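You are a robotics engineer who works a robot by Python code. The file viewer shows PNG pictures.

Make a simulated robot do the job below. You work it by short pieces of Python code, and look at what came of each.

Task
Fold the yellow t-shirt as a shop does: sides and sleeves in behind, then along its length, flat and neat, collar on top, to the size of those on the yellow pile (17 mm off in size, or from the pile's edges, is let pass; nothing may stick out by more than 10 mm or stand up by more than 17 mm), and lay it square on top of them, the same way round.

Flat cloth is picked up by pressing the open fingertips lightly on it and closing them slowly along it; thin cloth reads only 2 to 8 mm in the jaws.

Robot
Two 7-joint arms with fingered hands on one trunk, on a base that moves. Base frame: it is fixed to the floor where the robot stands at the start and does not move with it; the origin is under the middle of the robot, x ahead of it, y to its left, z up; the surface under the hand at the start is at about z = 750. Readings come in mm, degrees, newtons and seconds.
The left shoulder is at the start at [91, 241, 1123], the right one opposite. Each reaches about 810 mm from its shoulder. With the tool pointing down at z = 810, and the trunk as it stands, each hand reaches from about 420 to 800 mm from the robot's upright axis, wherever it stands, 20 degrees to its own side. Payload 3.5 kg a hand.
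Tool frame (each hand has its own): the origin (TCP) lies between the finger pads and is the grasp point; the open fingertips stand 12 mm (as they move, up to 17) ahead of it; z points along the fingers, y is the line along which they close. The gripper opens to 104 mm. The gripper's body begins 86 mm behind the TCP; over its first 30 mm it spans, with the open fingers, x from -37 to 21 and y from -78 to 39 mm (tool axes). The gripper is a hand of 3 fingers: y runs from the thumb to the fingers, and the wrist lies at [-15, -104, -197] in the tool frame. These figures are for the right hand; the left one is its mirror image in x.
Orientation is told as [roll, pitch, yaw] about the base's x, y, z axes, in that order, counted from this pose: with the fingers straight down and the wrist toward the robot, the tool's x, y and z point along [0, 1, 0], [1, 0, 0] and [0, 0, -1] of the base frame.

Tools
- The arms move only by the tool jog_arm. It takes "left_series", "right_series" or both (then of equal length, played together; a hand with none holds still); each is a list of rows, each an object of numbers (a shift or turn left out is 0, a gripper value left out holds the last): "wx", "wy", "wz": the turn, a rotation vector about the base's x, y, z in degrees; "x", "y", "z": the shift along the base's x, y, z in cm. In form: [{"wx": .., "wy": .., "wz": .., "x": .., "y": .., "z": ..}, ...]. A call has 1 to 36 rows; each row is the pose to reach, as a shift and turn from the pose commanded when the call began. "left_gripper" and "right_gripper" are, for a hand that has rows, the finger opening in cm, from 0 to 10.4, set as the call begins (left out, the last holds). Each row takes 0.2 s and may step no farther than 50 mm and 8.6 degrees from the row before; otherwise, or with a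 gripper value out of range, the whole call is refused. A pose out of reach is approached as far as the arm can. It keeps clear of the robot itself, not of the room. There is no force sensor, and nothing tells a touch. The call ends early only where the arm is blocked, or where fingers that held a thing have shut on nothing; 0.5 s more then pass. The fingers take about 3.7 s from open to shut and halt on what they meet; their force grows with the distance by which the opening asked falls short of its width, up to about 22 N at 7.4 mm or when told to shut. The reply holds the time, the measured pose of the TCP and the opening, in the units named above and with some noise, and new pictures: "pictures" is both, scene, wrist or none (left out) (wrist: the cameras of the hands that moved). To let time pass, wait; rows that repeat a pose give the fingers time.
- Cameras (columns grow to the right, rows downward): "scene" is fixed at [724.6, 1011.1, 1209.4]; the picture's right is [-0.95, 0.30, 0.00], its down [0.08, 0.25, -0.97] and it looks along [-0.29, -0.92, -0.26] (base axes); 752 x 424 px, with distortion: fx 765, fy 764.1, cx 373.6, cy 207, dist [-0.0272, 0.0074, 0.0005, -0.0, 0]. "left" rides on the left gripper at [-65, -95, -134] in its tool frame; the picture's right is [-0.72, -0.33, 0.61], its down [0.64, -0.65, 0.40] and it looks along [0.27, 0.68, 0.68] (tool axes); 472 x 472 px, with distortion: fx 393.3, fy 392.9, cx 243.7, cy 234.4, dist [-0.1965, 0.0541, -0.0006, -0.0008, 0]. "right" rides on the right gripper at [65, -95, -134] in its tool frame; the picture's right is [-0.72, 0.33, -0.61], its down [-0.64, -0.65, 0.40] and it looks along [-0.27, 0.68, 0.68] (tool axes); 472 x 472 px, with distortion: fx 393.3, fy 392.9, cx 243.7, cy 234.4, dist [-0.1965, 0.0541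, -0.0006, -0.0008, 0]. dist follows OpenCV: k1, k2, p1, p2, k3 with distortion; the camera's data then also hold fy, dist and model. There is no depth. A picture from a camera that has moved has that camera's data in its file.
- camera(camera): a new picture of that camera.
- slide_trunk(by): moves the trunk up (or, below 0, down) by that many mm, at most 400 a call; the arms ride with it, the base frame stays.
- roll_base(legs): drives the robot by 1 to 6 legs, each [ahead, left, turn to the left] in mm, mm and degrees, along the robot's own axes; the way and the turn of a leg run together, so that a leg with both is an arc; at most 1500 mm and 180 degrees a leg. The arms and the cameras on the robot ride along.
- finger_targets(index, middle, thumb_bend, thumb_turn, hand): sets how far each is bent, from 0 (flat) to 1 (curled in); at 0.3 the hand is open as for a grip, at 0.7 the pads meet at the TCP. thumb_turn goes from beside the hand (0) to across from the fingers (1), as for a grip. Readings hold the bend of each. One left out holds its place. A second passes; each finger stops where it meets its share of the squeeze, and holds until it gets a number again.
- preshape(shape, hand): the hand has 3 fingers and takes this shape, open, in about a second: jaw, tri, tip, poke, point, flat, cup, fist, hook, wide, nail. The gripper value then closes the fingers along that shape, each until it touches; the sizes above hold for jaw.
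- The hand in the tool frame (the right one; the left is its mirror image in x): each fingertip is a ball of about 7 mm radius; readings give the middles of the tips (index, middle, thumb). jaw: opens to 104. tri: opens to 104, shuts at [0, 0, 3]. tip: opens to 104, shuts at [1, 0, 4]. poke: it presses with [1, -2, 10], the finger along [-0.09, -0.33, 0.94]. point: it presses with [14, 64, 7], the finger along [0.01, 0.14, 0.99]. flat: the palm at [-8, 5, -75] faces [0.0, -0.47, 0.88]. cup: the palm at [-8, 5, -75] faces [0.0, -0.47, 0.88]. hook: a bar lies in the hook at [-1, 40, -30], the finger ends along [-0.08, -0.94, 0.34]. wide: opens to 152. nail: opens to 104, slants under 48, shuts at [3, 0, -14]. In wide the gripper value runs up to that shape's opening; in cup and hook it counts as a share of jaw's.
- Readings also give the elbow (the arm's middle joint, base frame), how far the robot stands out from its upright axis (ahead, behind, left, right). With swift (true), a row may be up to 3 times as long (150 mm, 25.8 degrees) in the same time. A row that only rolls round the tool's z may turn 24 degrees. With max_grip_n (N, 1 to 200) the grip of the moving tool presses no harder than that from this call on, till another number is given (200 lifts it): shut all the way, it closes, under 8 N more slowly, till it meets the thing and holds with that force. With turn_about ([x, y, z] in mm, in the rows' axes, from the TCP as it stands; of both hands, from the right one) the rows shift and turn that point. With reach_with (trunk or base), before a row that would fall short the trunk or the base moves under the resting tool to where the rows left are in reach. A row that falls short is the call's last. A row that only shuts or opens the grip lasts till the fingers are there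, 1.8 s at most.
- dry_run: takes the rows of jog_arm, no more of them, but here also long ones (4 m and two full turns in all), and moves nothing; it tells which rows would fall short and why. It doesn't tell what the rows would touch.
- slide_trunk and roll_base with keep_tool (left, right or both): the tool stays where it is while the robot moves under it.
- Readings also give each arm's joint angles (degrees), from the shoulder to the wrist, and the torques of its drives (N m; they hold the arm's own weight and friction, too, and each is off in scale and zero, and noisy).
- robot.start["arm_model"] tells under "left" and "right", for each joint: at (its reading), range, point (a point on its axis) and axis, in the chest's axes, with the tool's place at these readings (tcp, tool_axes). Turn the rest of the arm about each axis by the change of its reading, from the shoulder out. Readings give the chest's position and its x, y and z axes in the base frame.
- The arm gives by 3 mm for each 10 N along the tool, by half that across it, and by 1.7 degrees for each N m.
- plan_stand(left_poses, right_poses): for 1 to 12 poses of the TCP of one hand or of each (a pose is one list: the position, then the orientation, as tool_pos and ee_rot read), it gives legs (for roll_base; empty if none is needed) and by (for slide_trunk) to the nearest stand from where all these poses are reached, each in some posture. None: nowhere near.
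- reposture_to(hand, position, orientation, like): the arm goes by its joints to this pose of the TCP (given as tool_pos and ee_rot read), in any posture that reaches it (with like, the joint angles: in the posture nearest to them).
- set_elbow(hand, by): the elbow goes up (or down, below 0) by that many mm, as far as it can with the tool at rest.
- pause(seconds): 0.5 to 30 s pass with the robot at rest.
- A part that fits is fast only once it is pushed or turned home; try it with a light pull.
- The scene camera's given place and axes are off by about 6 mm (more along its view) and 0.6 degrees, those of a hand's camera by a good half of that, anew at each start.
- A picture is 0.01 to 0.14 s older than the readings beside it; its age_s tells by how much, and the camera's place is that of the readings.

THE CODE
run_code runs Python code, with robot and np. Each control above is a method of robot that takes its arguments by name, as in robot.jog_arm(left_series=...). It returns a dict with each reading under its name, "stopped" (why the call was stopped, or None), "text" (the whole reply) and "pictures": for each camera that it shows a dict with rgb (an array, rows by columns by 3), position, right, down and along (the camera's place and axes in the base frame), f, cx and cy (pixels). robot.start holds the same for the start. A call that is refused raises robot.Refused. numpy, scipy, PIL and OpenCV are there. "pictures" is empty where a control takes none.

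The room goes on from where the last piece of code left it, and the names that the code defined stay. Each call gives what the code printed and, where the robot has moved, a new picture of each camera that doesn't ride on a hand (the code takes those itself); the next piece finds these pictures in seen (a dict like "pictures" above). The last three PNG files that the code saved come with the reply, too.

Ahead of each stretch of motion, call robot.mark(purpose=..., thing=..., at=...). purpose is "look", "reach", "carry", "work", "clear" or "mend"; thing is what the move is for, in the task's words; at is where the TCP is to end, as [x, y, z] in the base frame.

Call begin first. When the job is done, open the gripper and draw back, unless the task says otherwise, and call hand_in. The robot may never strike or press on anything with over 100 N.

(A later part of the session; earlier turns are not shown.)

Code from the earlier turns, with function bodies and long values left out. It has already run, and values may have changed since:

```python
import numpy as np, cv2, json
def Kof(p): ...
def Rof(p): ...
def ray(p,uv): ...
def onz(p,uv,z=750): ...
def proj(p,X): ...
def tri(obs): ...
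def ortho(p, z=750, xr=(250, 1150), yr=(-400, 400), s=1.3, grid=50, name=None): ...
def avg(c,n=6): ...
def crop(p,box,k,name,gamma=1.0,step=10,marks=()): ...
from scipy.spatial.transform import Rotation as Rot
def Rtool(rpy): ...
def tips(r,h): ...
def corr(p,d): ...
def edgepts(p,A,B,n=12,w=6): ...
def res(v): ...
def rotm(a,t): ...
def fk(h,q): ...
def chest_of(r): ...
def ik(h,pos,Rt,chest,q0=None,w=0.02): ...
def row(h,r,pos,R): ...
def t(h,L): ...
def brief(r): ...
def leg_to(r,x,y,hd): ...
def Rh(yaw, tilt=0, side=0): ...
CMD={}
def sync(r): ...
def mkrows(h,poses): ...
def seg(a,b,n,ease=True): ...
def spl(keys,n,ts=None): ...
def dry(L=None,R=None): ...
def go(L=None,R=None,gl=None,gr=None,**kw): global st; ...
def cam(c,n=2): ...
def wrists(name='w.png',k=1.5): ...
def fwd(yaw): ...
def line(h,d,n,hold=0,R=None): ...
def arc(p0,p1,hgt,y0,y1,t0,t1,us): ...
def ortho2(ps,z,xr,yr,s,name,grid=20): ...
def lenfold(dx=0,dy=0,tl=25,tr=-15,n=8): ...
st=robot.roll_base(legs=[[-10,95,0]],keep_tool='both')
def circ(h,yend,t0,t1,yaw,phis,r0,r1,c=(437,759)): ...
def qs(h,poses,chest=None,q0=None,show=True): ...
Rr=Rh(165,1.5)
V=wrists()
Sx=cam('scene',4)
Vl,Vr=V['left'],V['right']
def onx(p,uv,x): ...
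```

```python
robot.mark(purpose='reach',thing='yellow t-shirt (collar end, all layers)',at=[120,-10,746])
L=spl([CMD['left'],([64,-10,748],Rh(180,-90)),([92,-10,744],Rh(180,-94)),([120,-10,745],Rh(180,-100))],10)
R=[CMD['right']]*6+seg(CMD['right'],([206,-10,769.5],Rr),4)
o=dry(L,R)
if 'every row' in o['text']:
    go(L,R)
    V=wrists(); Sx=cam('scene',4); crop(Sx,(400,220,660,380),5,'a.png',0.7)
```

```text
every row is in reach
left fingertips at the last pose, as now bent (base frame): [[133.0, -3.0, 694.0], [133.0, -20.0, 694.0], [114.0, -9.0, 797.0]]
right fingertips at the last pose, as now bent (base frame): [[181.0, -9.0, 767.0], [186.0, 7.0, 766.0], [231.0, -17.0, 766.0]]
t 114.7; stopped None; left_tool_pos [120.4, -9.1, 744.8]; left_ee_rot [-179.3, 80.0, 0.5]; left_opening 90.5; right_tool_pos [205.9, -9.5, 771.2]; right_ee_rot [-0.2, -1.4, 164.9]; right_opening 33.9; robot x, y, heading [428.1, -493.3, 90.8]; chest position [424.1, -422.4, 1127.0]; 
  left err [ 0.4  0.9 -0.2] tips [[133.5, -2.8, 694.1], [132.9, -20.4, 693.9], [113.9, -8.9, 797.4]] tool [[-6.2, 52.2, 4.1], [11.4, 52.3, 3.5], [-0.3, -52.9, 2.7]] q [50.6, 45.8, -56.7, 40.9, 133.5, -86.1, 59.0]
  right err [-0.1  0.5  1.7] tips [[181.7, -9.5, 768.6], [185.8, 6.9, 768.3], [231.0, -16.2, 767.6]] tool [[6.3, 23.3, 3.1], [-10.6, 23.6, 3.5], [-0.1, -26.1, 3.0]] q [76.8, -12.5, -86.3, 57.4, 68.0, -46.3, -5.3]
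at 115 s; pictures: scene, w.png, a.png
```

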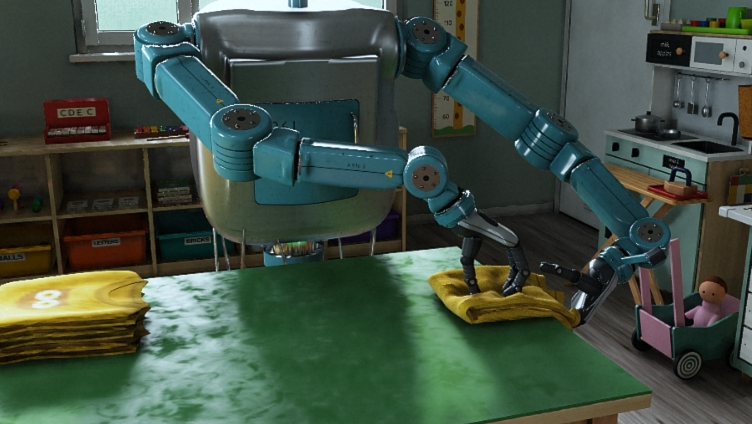

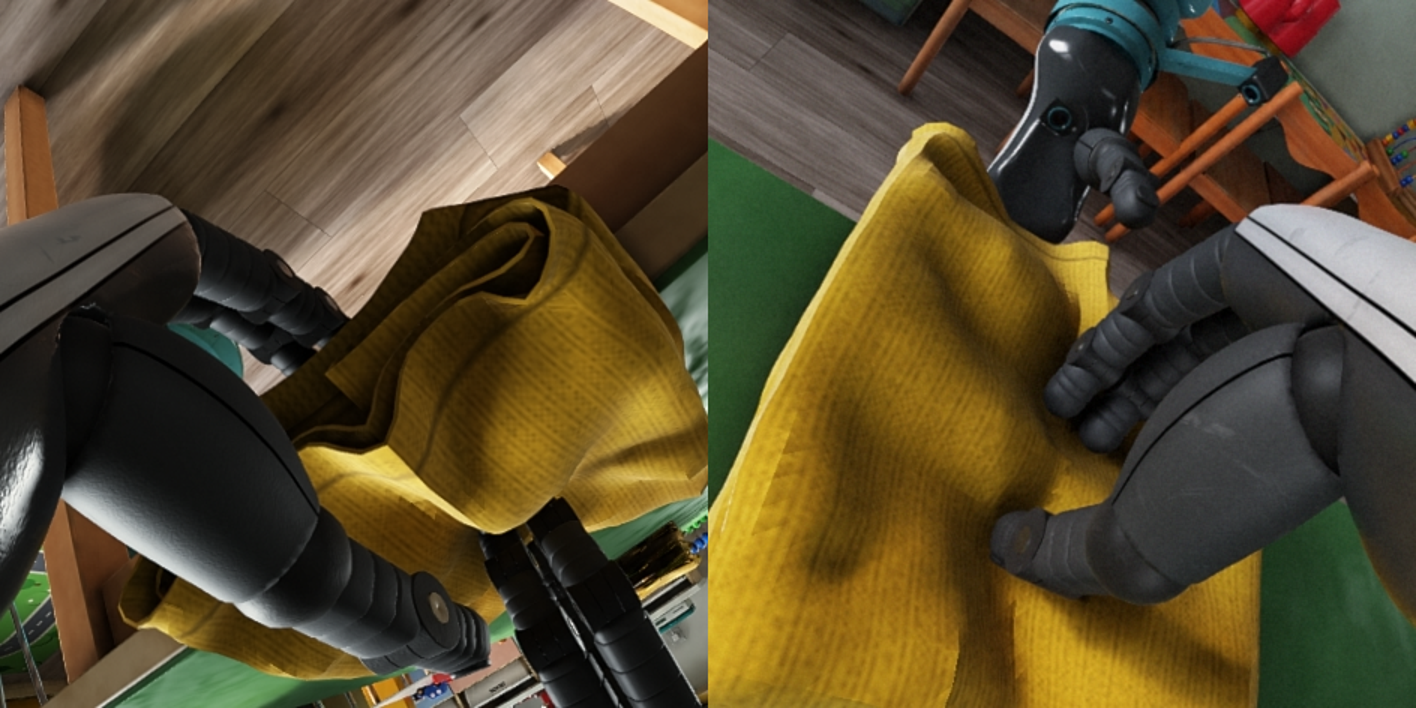

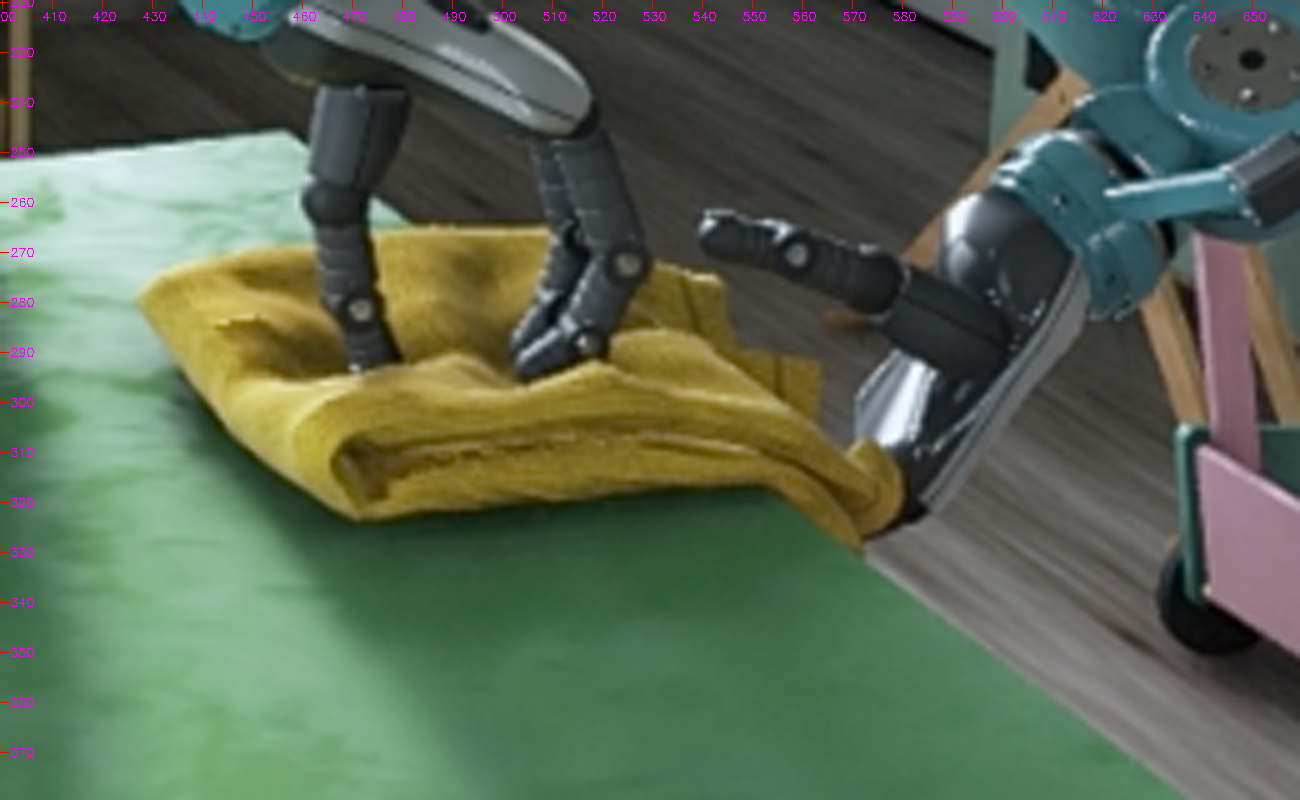

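```python
go(L=line('left',[0,0,1],12),gl=0,max_grip_n=14)
if st['left_opening']>25: go(L=line('left',[0,0,0],1),gl=0)
V=wrists(); Sx=cam('scene',4); crop(Sx,(400,220,660,380),5,'a.png',0.7)
```

```text
t 121.3; stopped None; left_tool_pos [120.3, -9.3, 745.6]; left_ee_rot [-179.3, 80.1, 0.6]; left_opening 0.0; right_tool_pos [205.8, -9.6, 771.2]; right_ee_rot [-0.2, -1.4, 164.9]; right_opening 33.9; robot x, y, heading [428.1, -493.3, 90.8]; chest position [424.1, -422.4, 1127.1]; 
  left err [ 0.3  0.7 -0.4] tips [[124.6, -2.8, 744.9], [125.5, -21.8, 744.6], [121.9, -9.2, 759.7]] tool [[-6.5, 1.4, 4.1], [12.5, 1.9, 5.0], [-0.1, -13.6, 4.0]] q [50.5, 46.1, -56.7, 41.5, 133.5, -85.9, 59.2]
at 121 s; pictures: scene, w.png, a.png
```

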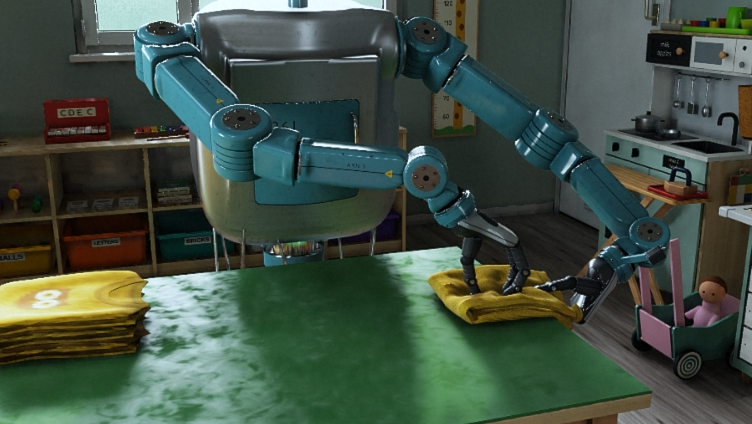

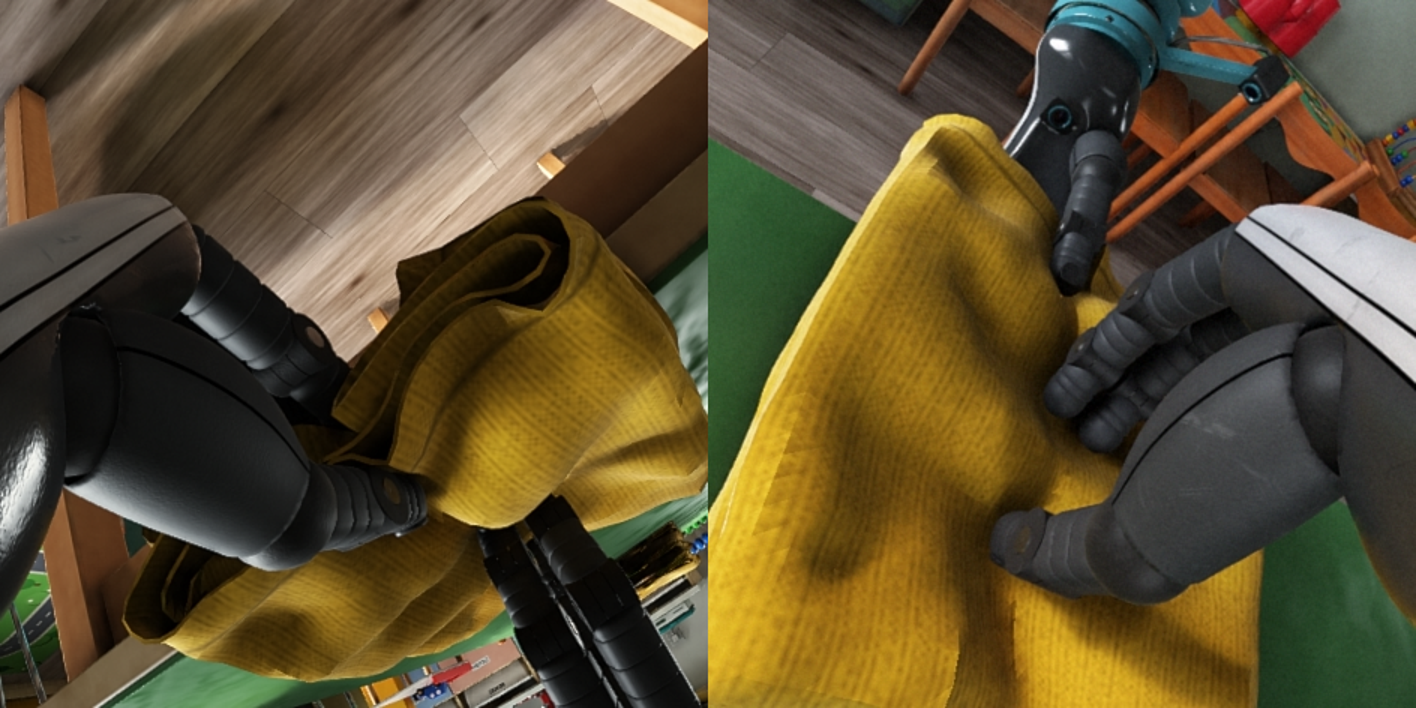

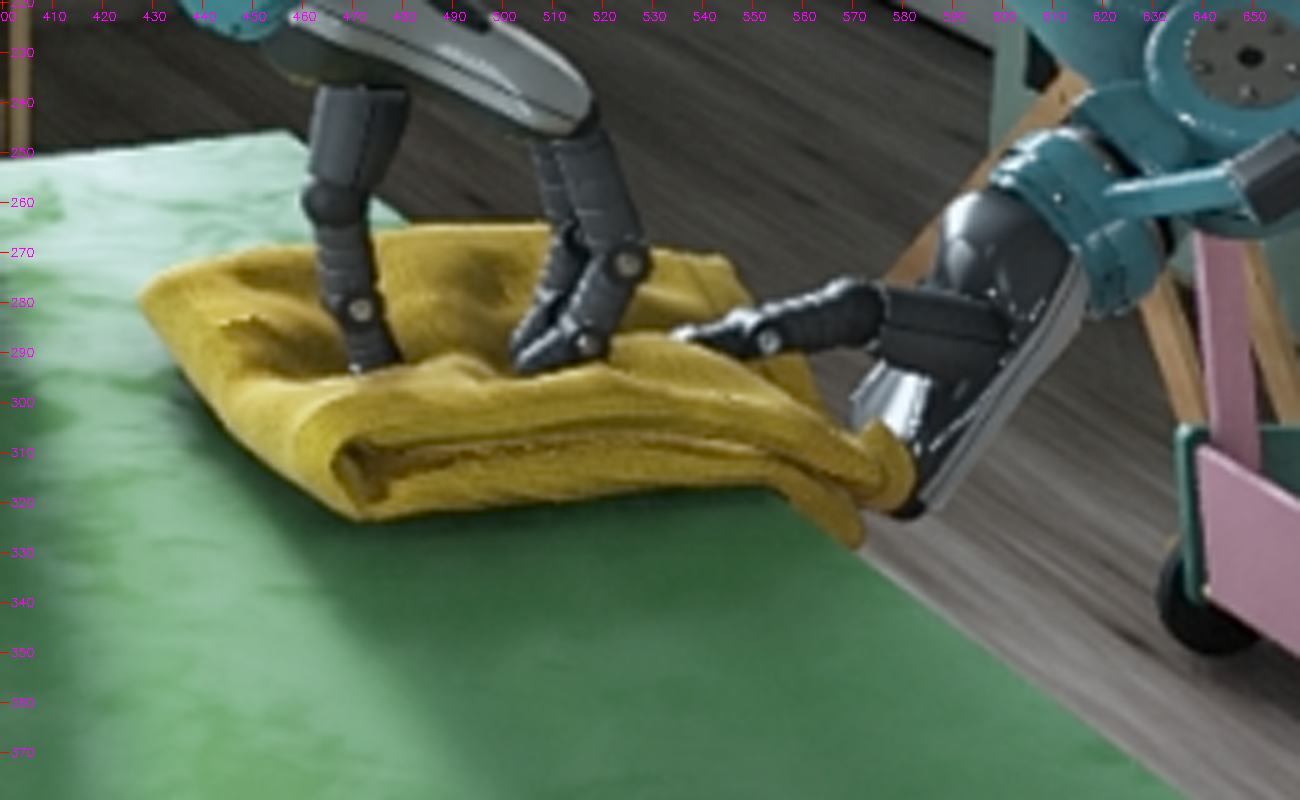

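```python
print(st['left_bend'])
robot.mark(purpose='carry',thing='yellow t-shirt (folded) to the pile',at=[150,-10,842])
R=spl([CMD['right'],([215,-12,810],Rr),([330,-50,870],Rh(165,0)),([470,-100,900],Rh(168,0))],13)
L=[CMD['left']]*4+spl([CMD['left'],([120,-10,775],Rh(180,-90)),([131,-10,810],Rh(180,-76)),([150,-10,842],Rh(180,-62))],9)
o=dry(L,R)
if 'every row' in o['text']:
    go(L,R)
    V=wrists(); Sx=cam('scene',4); crop(Sx,(380,160,660,360),4,'a.png',0.7)
```

```text
[0.7, 0.71, 0.69, 1.0]
every row is in reach
left fingertips at the last pose, as now bent (base frame): [[153.0, -3.0, 838.0], [153.0, -21.0, 838.0], [160.0, -9.0, 851.0]]
right fingertips at the last pose, as now bent (base frame): [[445.0, -101.0, 897.0], [450.0, -84.0, 896.0], [495.0, -105.0, 897.0]]
t 124.4; stopped None; left_tool_pos [149.7, -8.8, 841.4]; left_ee_rot [0.1, 61.8, -180.0]; left_opening 0.0; right_tool_pos [469.1, -99.7, 899.7]; right_ee_rot [-0.2, -0.3, 167.8]; right_opening 38.9; robot x, y, heading [428.1, -493.3, 90.8]; chest position [423.7, -422.2, 1127.4]; 
  left err [-0.3  1.2 -0.6] tips [[151.7, -3.1, 837.0], [153.2, -21.3, 837.4], [158.8, -9.0, 848.9]] tool [[-5.7, 2.9, 3.8], [12.5, 1.9, 5.0], [0.2, -10.9, 4.5]] q [68.8, 66.1, -65.8, 97.9, 99.0, -74.4, 114.8]
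  right err [-0.9  0.3 -0.3] tips [[440.0, -99.4, 896.0], [444.1, -83.0, 895.7], [497.1, -105.8, 897.2]] tool [[5.9, 28.5, 3.8], [-11.0, 27.9, 4.2], [0.0, -28.7, 2.3]] q [86.9, 43.4, -79.6, 128.1, 77.3, -59.6, 7.1]
at 126 s; pictures: scene, w.png, a.png
```

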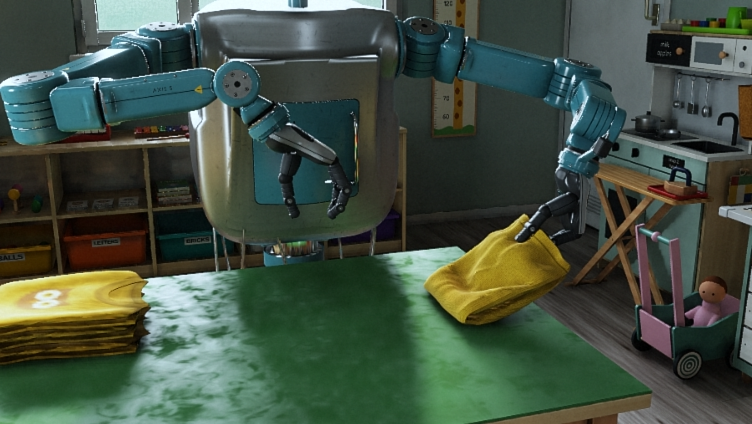

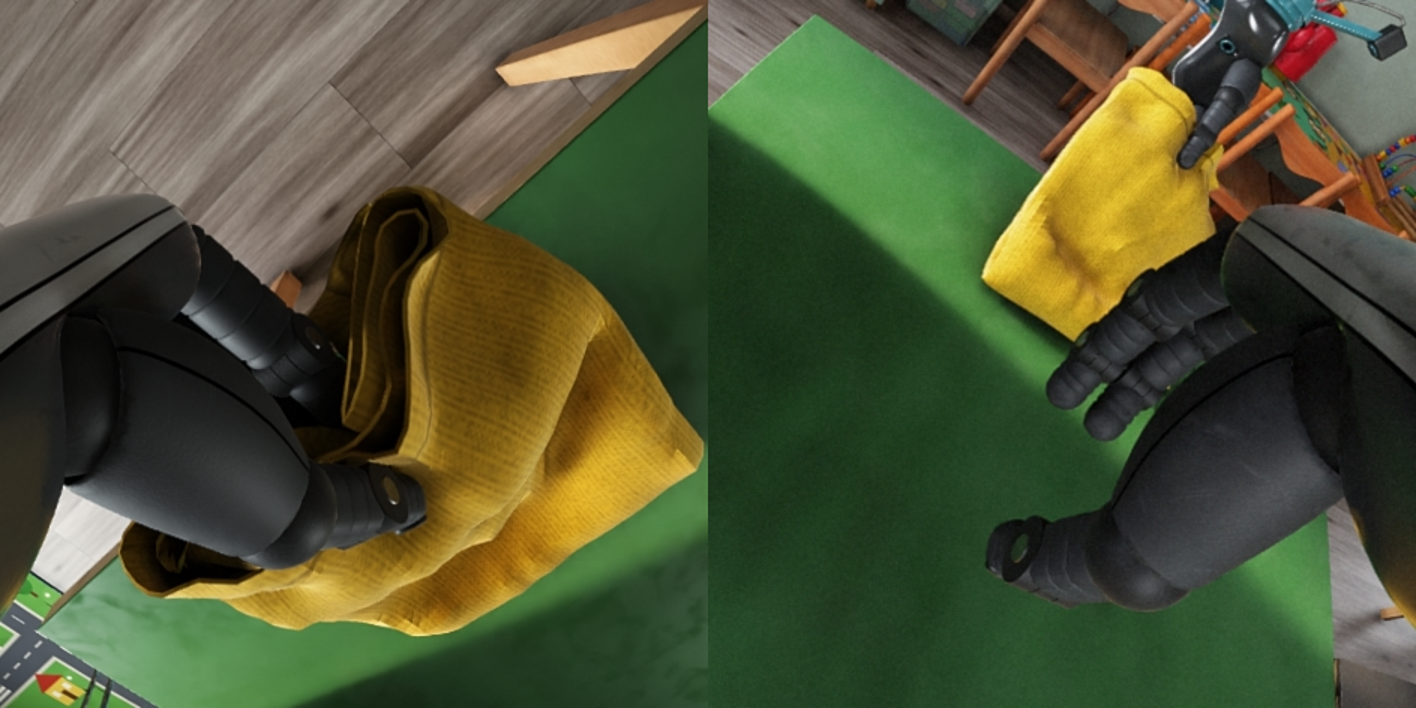

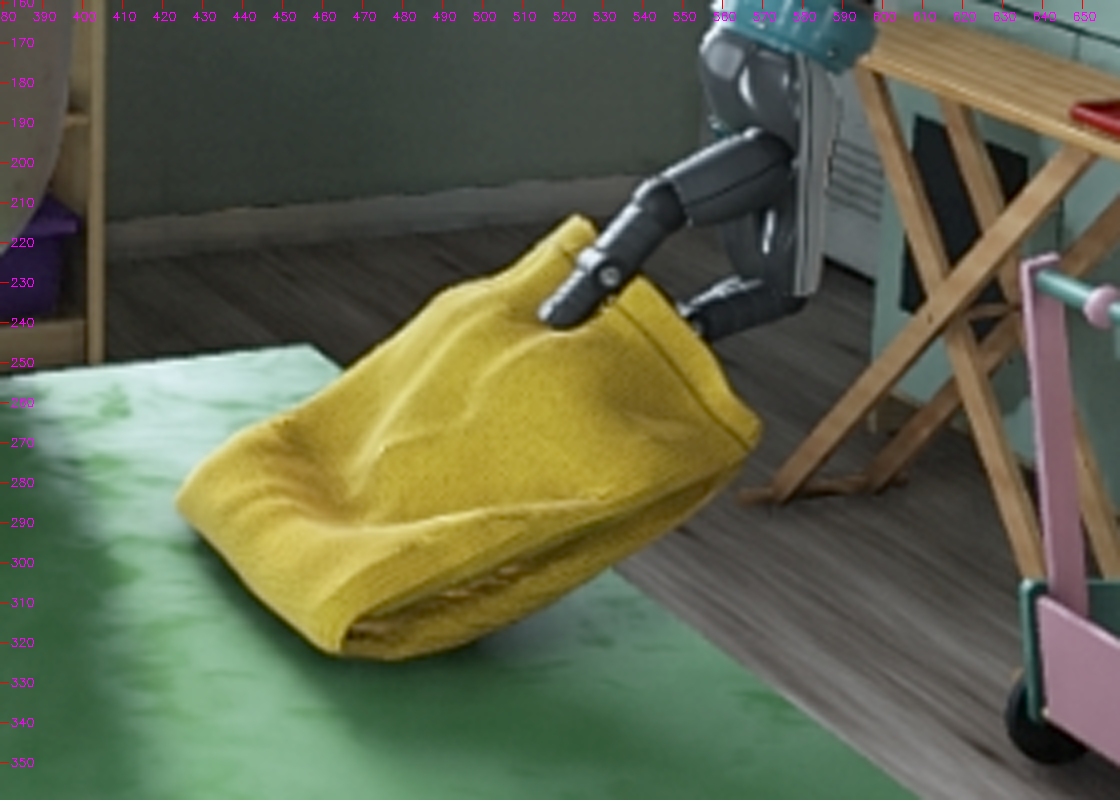

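```python
keys=[CMD['left'],([190,-10,893],Rh(180,-45)),([240,-10,935],Rh(178,-27)),([272,-10,968],Rh(165,-12)),([295,-5,995],Rh(130,-3)),([312,5,1005],Rh(90,0)),([328,15,1010],Rh(45,2)),([340,20,1010],Rh(0,4))]
L=spl(keys,36,[0,2.6,5.2,7.8,12,16.6,21.8,27])
R=spl([CMD['right'],([660,-130,940],Rh(140,0))],14); R+=[R[-1]]*22
a=[CMD['left']]+L; print(max(np.degrees(Rot.from_matrix(a[i+1][1]@a[i][1].T).magnitude()) for i in range(36)))
qs('left',L[2::3]);o=dry(L,R)
```

```text
7.843131450901673
[173. -10. 874.] [ 77.  62. -67. 106.  91. -84. 130.] 0.0 0.0
[207. -10. 909.] [ 87.  52. -70. 110.  85. -99. 144.] 0.0 0.0
[248. -10. 943.] [  97.   38.  -76.  108.   84. -113.  152.] 0.0 0.0
[275. -10. 971.] [ 112.   28.  -91.  106.   86. -113.  147.] 0.0 0.0
[290.  -7. 990.] [ 116.   27.  -92.  111.   79. -110.  130.] 0.0 0.0
[301.  -2. 999.] [ 118.   30.  -92.  117.   72. -102.  110.] 0.0 0.0
[ 311.    4. 1004.] [117.  36. -91. 121.  68. -89.  88.] 0.0 0.0
[ 319.   10. 1008.] [115.  41. -89. 120.  70. -74.  63.] 0.0 0.0
[ 327.   14. 1010.] [111.  44. -86. 115.  80. -64.  35.] 0.0 0.0
[ 332.   17. 1010.] [106.  43. -81. 108.  94. -61.   5.] 0.0 0.0
[ 337.   19. 1010.] [102.  40. -76.  99. 106. -66. -20.] 0.0 0.0
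[ 340.   20. 1010.] [100.  36. -73.  91. 113. -73. -37.] 0.0 0.0
right hand would fall short: row 13, 14, 15, 16, 17, 18, 19, 20, 21, 22, 23, 24, 25, 26, 27, 28, 29, 30, 31, 32, 33, 34, 35, 36 (row 13: joint 4 at its end (1 is at the shoulder); short by 11.0 mm and 2.0 degrees; the last pose is in reach with the trunk moved by 50.0 mm; with reach_with the robot looks for a place from which the rows are in reach)
left fingertips at the last pose, as now bent (base frame): [[343.0, 15.0, 1006.0], [342.0, 33.0, 1005.0], [328.0, 21.0, 1005.0]]
right fingertips at the last pose, as now bent (base frame): [[634.0, -116.0, 936.0], [645.0, -103.0, 936.0], [681.0, -148.0, 937.0]]
at 127 s; pictures: scene
```

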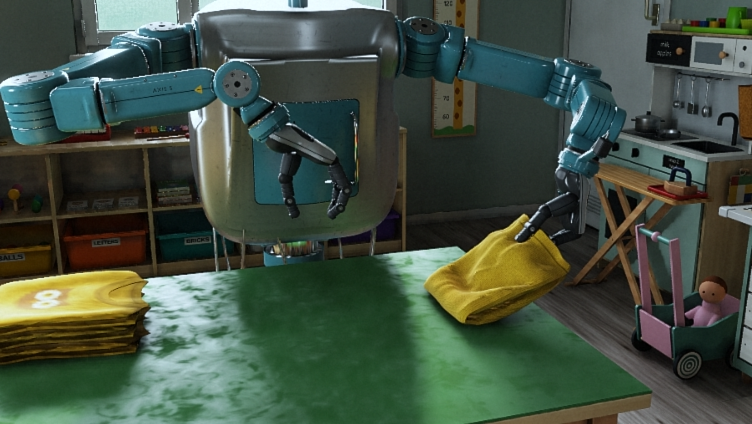

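```python
R=spl([CMD['right'],([700,-50,930],Rh(165,0))],14); R+=[R[-1]]*22
o=dry(L,R)
if 'every row' in o['text']:
    robot.mark(purpose='carry',thing='yellow t-shirt (folded) to the pile',at=[340,20,1010])
    go(L,R)
    V=wrists(); Sx=cam('scene',4); crop(Sx,(300,60,560,320),4,'a.png',0.7)
```

```text
every row is in reach
left fingertips at the last pose, as now bent (base frame): [[343.0, 15.0, 1006.0], [342.0, 33.0, 1005.0], [328.0, 21.0, 1005.0]]
right fingertips at the last pose, as now bent (base frame): [[671.0, -48.0, 926.0], [676.0, -32.0, 926.0], [727.0, -57.0, 927.0]]
t 134.4; stopped None; left_tool_pos [340.3, 20.3, 1009.2]; left_ee_rot [-0.2, -3.9, -0.1]; left_opening 0.0; right_tool_pos [699.8, -50.0, 929.8]; right_ee_rot [-0.1, 0.2, 165.0]; right_opening 38.9; robot x, y, heading [428.1, -493.3, 90.8]; chest position [423.9, -422.5, 1127.9]; 
  left err [ 0.3  0.3 -0.8] tips [[343.4, 14.6, 1005.6], [340.5, 32.2, 1004.3], [329.6, 18.1, 1005.3]] tool [[-5.7, 2.9, 3.8], [11.9, -0.2, 4.9], [-2.2, -10.9, 3.2]] q [107.8, 37.2, -85.2, 90.2, 120.9, -66.3, -40.7]
  right err [-0.2  0.  -0.2] tips [[670.8, -48.3, 925.9], [675.7, -32.2, 925.5], [727.5, -57.4, 927.6]] tool [[5.9, 28.5, 3.8], [-11.0, 27.9, 4.2], [0.0, -28.7, 2.3]] q [86.2, 76.5, -72.0, 113.9, 111.7, -65.6, -41.9]
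at 135 s; pictures: scene, w.png, a.png
```

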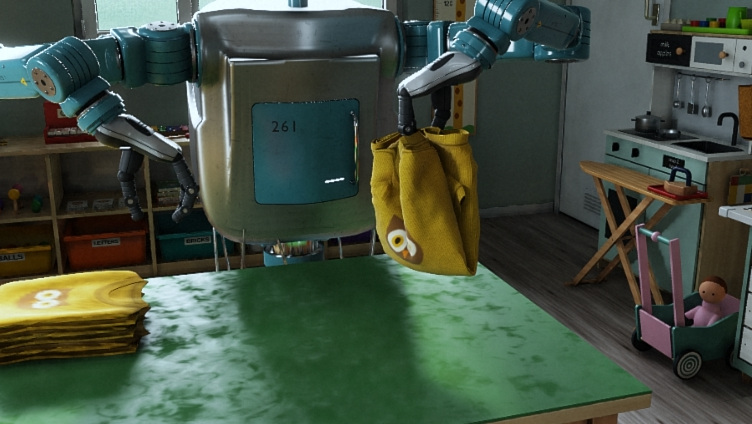

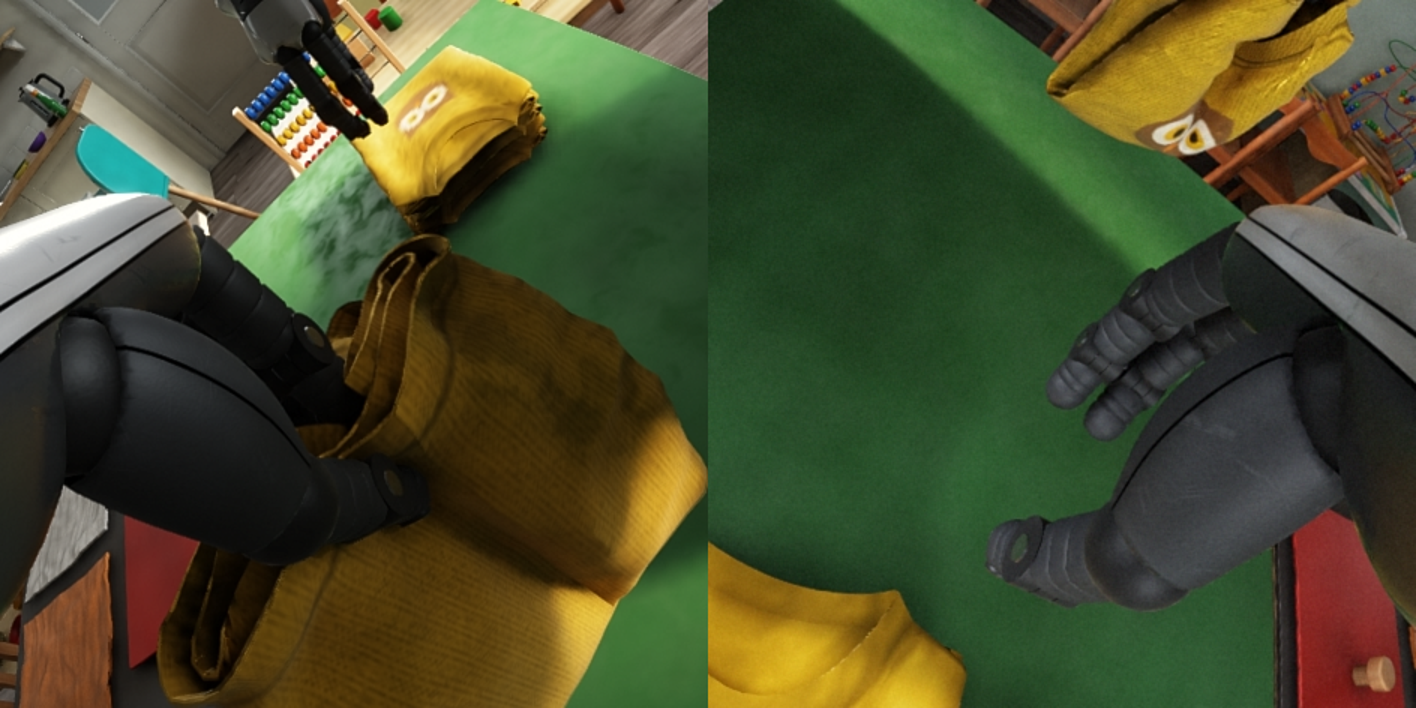

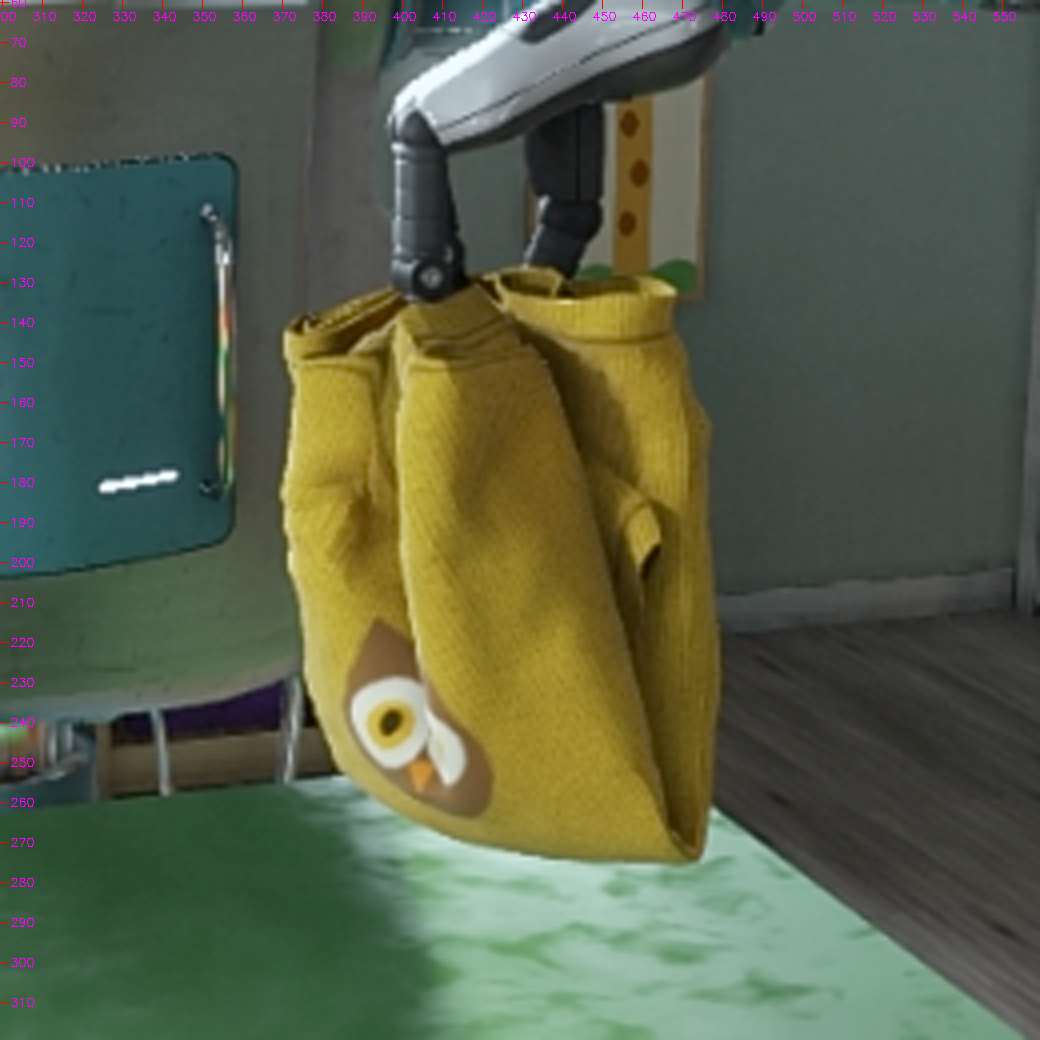

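```python
robot.mark(purpose='carry',thing='yellow t-shirt (folded) to the pile',at=[672,-87,1010])
st=robot.roll_base(legs=[leg_to(st,760,-600,90.8)]); brief(st); sync(st)
V=wrists(); Sx=cam('scene',4); crop(Sx,(0,100,300,380),4,'a.png',0.7)
crop(V['right'],(130,0,400,200),4,'b.png',0.7,step=20)
```

```text
t 137.8; stopped None; left_tool_pos [670.3, -85.1, 1009.6]; left_ee_rot [-0.2, -3.9, 0.4]; left_opening 0.0; right_tool_pos [1030.4, -153.3, 929.9]; right_ee_rot [-0.1, 0.1, 165.4]; right_opening 38.9; robot x, y, heading [758.8, -599.6, 91.1]; chest position [757.1, -527.7, 1127.9];
at 139 s; pictures: scene, w.png, a.png, b.png
```

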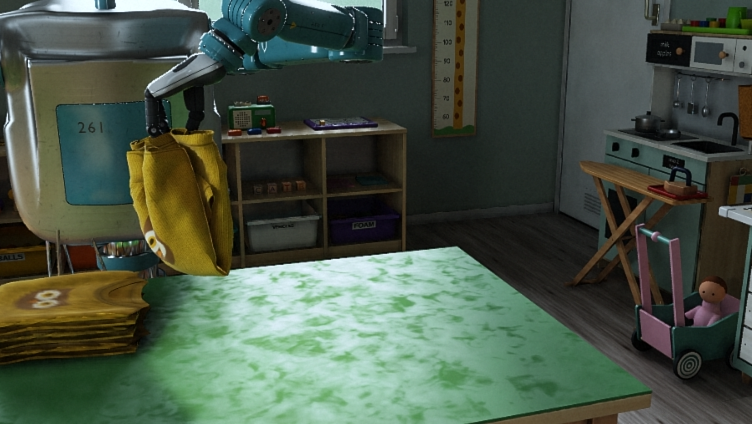

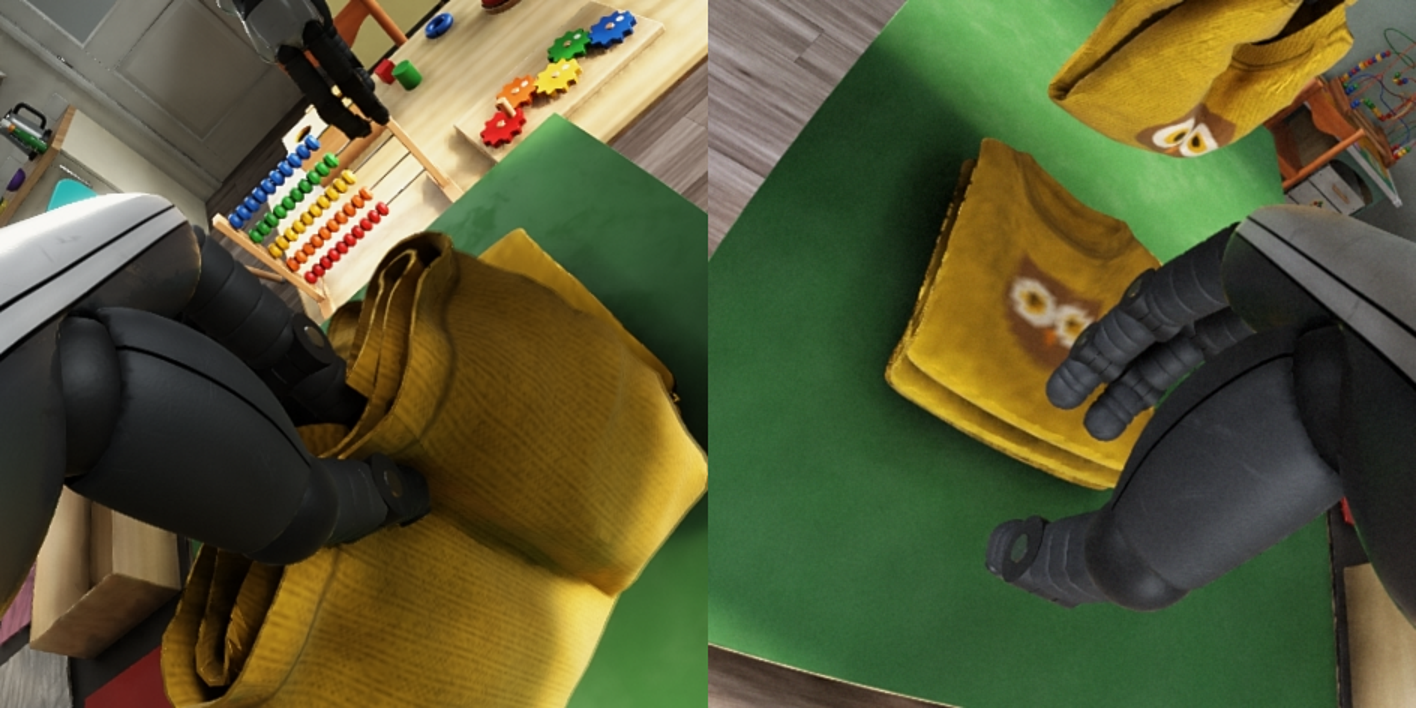

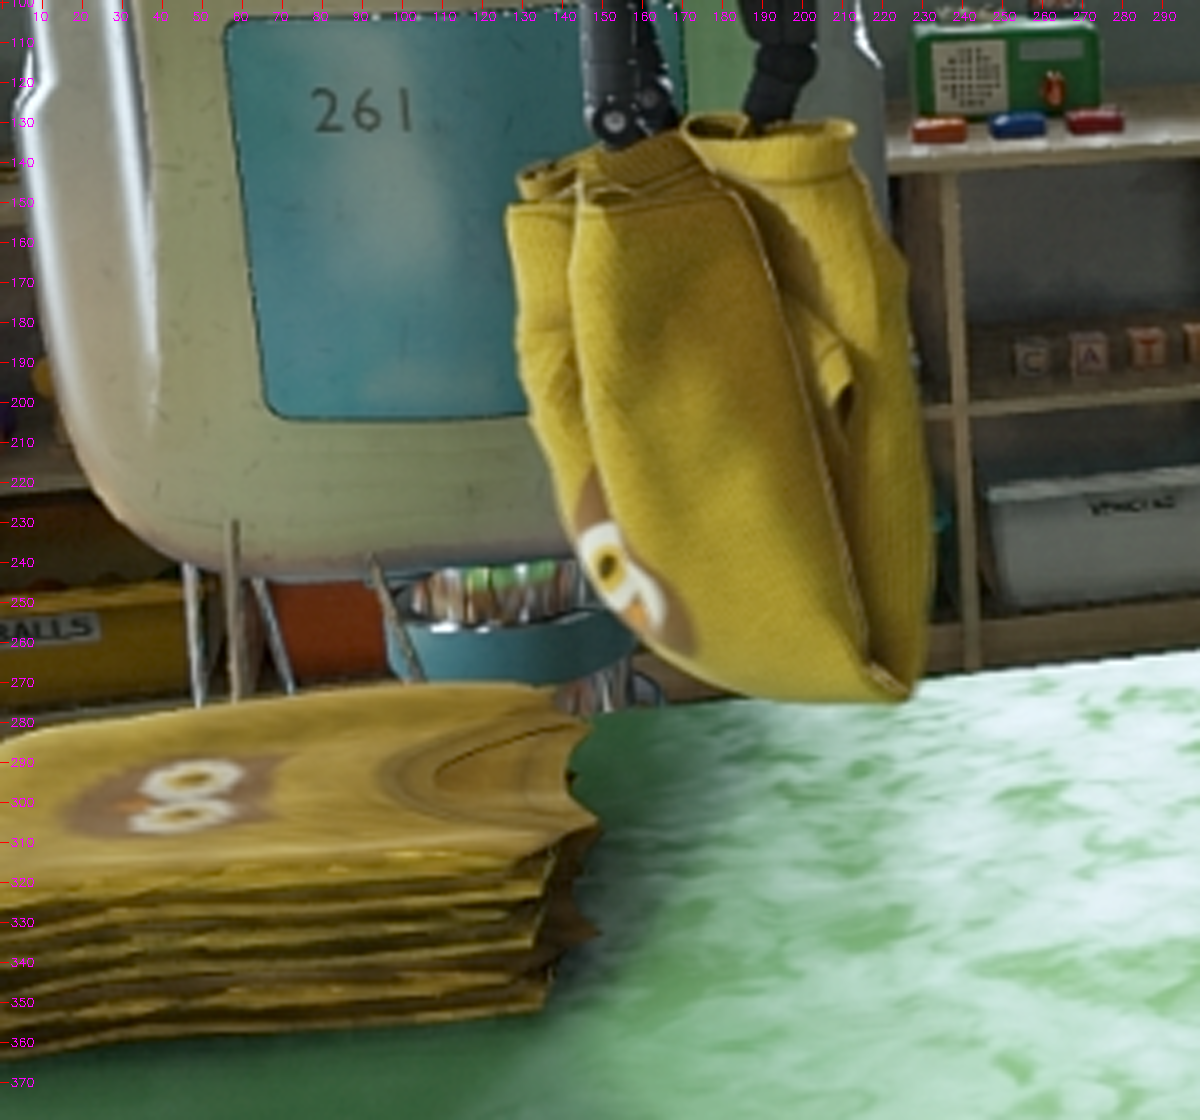

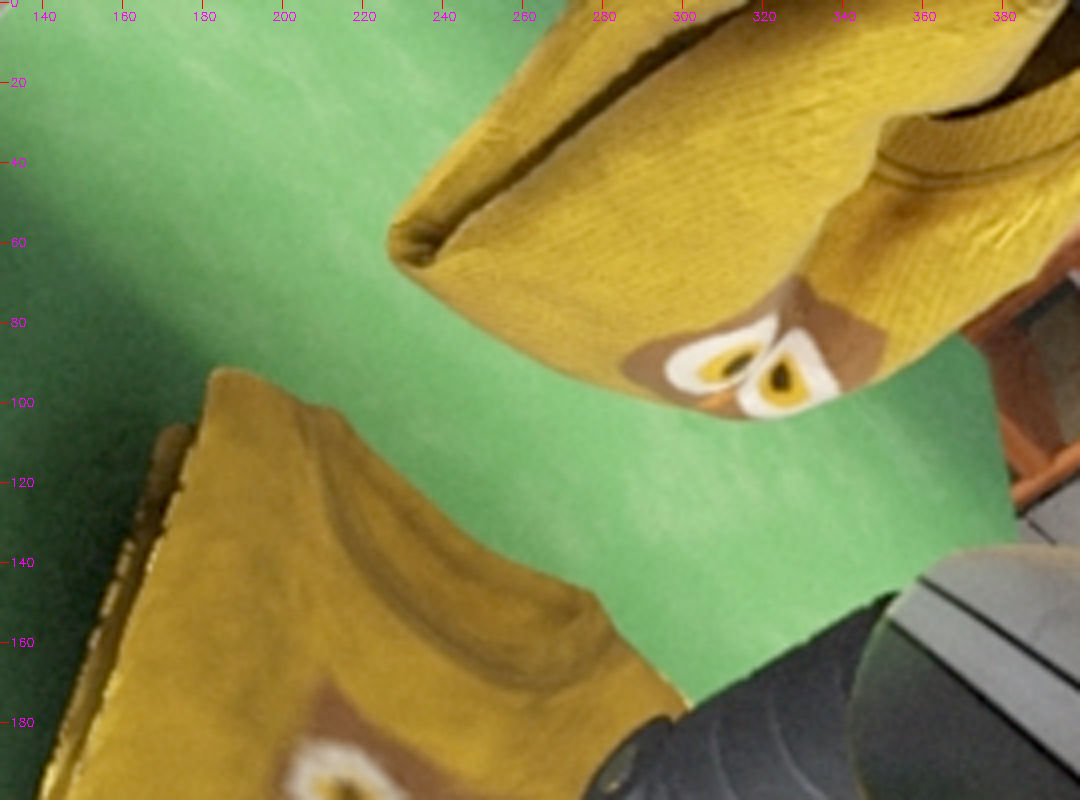

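```python
Vl,Vr=V['left'],V['right']
print('near corner',tri([(Vr,(228,62)),(Vl,(470,313))]))
print('eye far?',tri([(Vr,(325,94)),(Sx,(151,240))]))
print('ear far',tri([(Vr,(351,83)),(Sx,(148,216))]))
def ony(p,uv,y):
    o,d=ray(p,uv); return o+d*(y-o[1])/d[1]
print('far corner',[ony(Sx,(226,274),y).round().tolist() for y in(-40,-20,0)])
print('sleeve tip',[ony(Sx,(212,196),y).round().tolist() for y in(-40,-20,0)])
print('hem far corner',tri([(Sx,(212,131)),(Vl,(116,465))]),[ony(Sx,(212,131),y).round().tolist() for y in(-40,-20,0)])
print('bottom mid',[onz(Vl,(412,397),z).round().tolist() for z in(830,840,850)])
print('near hem corner',[onz(Vl,(293,158),z).round().tolist() for z in(1020,1030,1040)])
print('pile corners',[onz(Vr,uv,z).round().tolist() for uv,z in[((183,93),803),((133,237),800),((119,252),760)]])
# earlier scene view of the same hanging packet gives a second angle
crop(Vl,(60,120,472,472),3,'a.png',0.6,step=20)
```

```text
near corner (array([ 681.28694203, -153.34738822,  832.85270141]), [3.2, 3.2])
eye far? (array([711.78735715, -50.28258972, 891.49717924]), [1.4, 1.4])
ear far (array([714.49242654, -43.13358094, 925.62901392]), [1.4, 1.4])
far corner [[613.0, -40.0, 832.0], [615.0, -20.0, 840.0], [617.0, 0.0, 847.0]]
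sleeve tip [[626.0, -40.0, 949.0], [628.0, -20.0, 954.0], [630.0, 0.0, 959.0]]
hem far corner (array([ 623.28854228,  -27.9024333 , 1042.4642389 ]), [0.9, 0.9]) [[621.0, -40.0, 1040.0], [623.0, -20.0, 1043.0], [625.0, 0.0, 1047.0]]
bottom mid [[655.0, -86.0, 830.0], [652.0, -88.0, 840.0], [650.0, -90.0, 850.0]]
near hem corner [[715.0, -137.0, 1020.0], [702.0, -138.0, 1030.0], [689.0, -139.0, 1040.0]]
pile corners [[743.0, -178.0, 803.0], [935.0, -172.0, 800.0], [930.0, -169.0, 760.0]]
at 139 s; pictures: a.png
```

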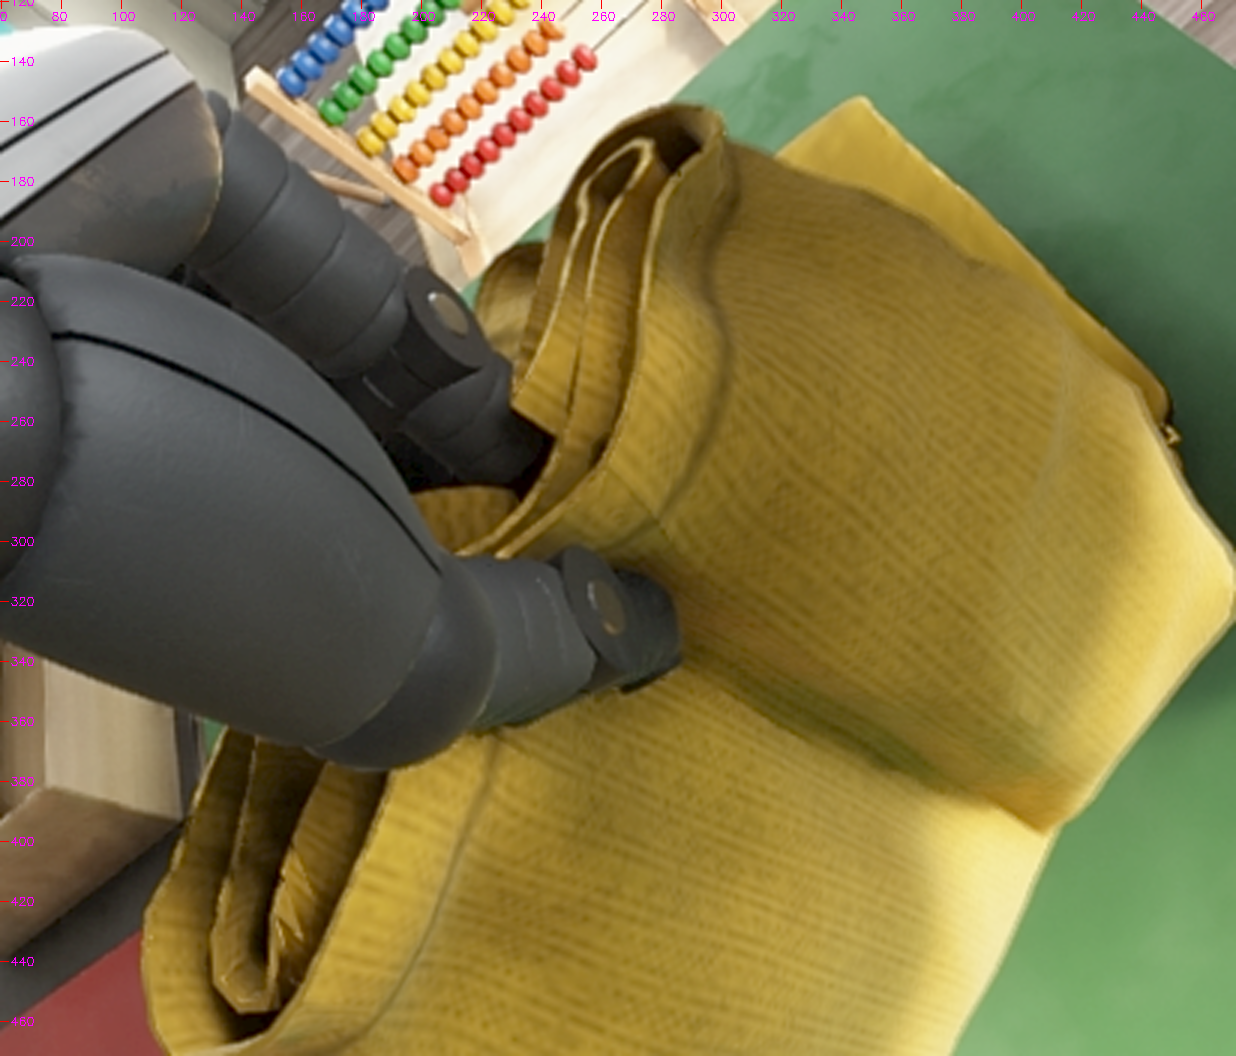

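```python
def Rl(roll,tilt): return Rot.from_euler('y',-tilt,degrees=True).as_matrix()@Rh(roll)
L=spl([CMD['left'],([850,-87,1012],Rl(-27,6))],13); R=spl([CMD['right'],([1085,-245,950],Rh(165,0))],8); R+=[R[-1]]*5
fut=[([975,-87,1000],Rl(-27,8)),([970,-87,962],Rl(-27,10)),([890,-87,950],Rl(-27,22)),([826,-87,906],Rl(-27,38)),([776,-87,826],Rl(-27,50)),([700,-87,830],Rl(-27,50))]
o=dry(L+fut,R+[R[-1]]*len(fut)); qs('left',fut)
o=dry(L,R)
if 'every row' in o['text']:
    robot.mark(purpose='carry',thing='yellow t-shirt (folded) to the pile',at=[850,-87,1012])
    go(L,R)
    V=wrists(); Sx=cam('scene',4); crop(Sx,(0,100,300,380),4,'a.png',0.7)
    crop(V['right'],(130,0,472,300),3,'b.png',0.7,step=20)
```

```text
left hand would fall short: row 14, 15 (row 14: joint 2 at its end (1 is at the shoulder); short by 33.0 mm and 0.0 degrees; another posture of the arm reaches the last pose; with reach_with the robot looks for a place from which the rows are in reach)
left fingertips at the last pose, as now bent (base frame): [[702.0, -94.0, 827.0], [706.0, -77.0, 832.0], [696.0, -84.0, 819.0]]
right fingertips at the last pose, as now bent (base frame): [[1056.0, -244.0, 946.0], [1061.0, -227.0, 946.0], [1112.0, -252.0, 947.0]]
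[ 975  -87 1000] [108. -21. -90.  31. 135. -70. -72.] 9.8 4.2
[970 -87 962] [103. -21. -90.  30. 134. -69. -76.] 6.0 2.5
[890 -87 950] [ 97.   3. -86.  58. 135. -61. -80.] 0.0 0.0
[826 -87 906] [ 81.  17. -77.  67. 140. -60. -99.] 0.0 0.0
[776 -87 826] [  67.   18.  -70.   53.  147.  -72. -122.] 0.0 0.0
[700 -87 830] [  67.   27.  -69.   56.  149.  -79. -124.] 0.0 0.0
every row is in reach
left fingertips at the last pose, as now bent (base frame): [[850.0, -94.0, 1008.0], [855.0, -77.0, 1008.0], [839.0, -84.0, 1007.0]]
right fingertips at the last pose, as now bent (base frame): [[1056.0, -244.0, 946.0], [1061.0, -227.0, 946.0], [1112.0, -252.0, 947.0]]
t 142.3; stopped None; left_tool_pos [850.0, -86.8, 1011.7]; left_ee_rot [2.9, -5.4, -27.3]; left_opening 0.0; right_tool_pos [1084.9, -245.1, 950.0]; right_ee_rot [-0.2, 0.0, 164.8]; right_opening 38.9; robot x, y, heading [759.1, -599.7, 91.1]; chest position [757.1, -527.9, 1128.3]; 
  left err [ 0.   0.2 -0.3] tips [[850.4, -93.2, 1007.9], [855.3, -77.0, 1008.3], [839.7, -83.8, 1007.4]] tool [[-5.7, 2.9, 3.8], [10.9, -0.1, 4.0], [-2.2, -10.9, 3.2]] q [106.0, -0.2, -81.3, 54.2, 125.5, -78.2, -65.3]
  right err [-0.1 -0.1  0. ] tips [[1055.9, -243.3, 946.2], [1060.9, -227.2, 945.8], [1112.6, -252.6, 947.7]] tool [[5.9, 28.5, 3.8], [-11.0, 27.9, 4.2], [0.0, -28.7, 2.3]] q [84.5, 99.2, -70.0, 126.6, 122.1, -66.0, -51.6]
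at 143 s; pictures: scene, w.png, a.png, b.png
```

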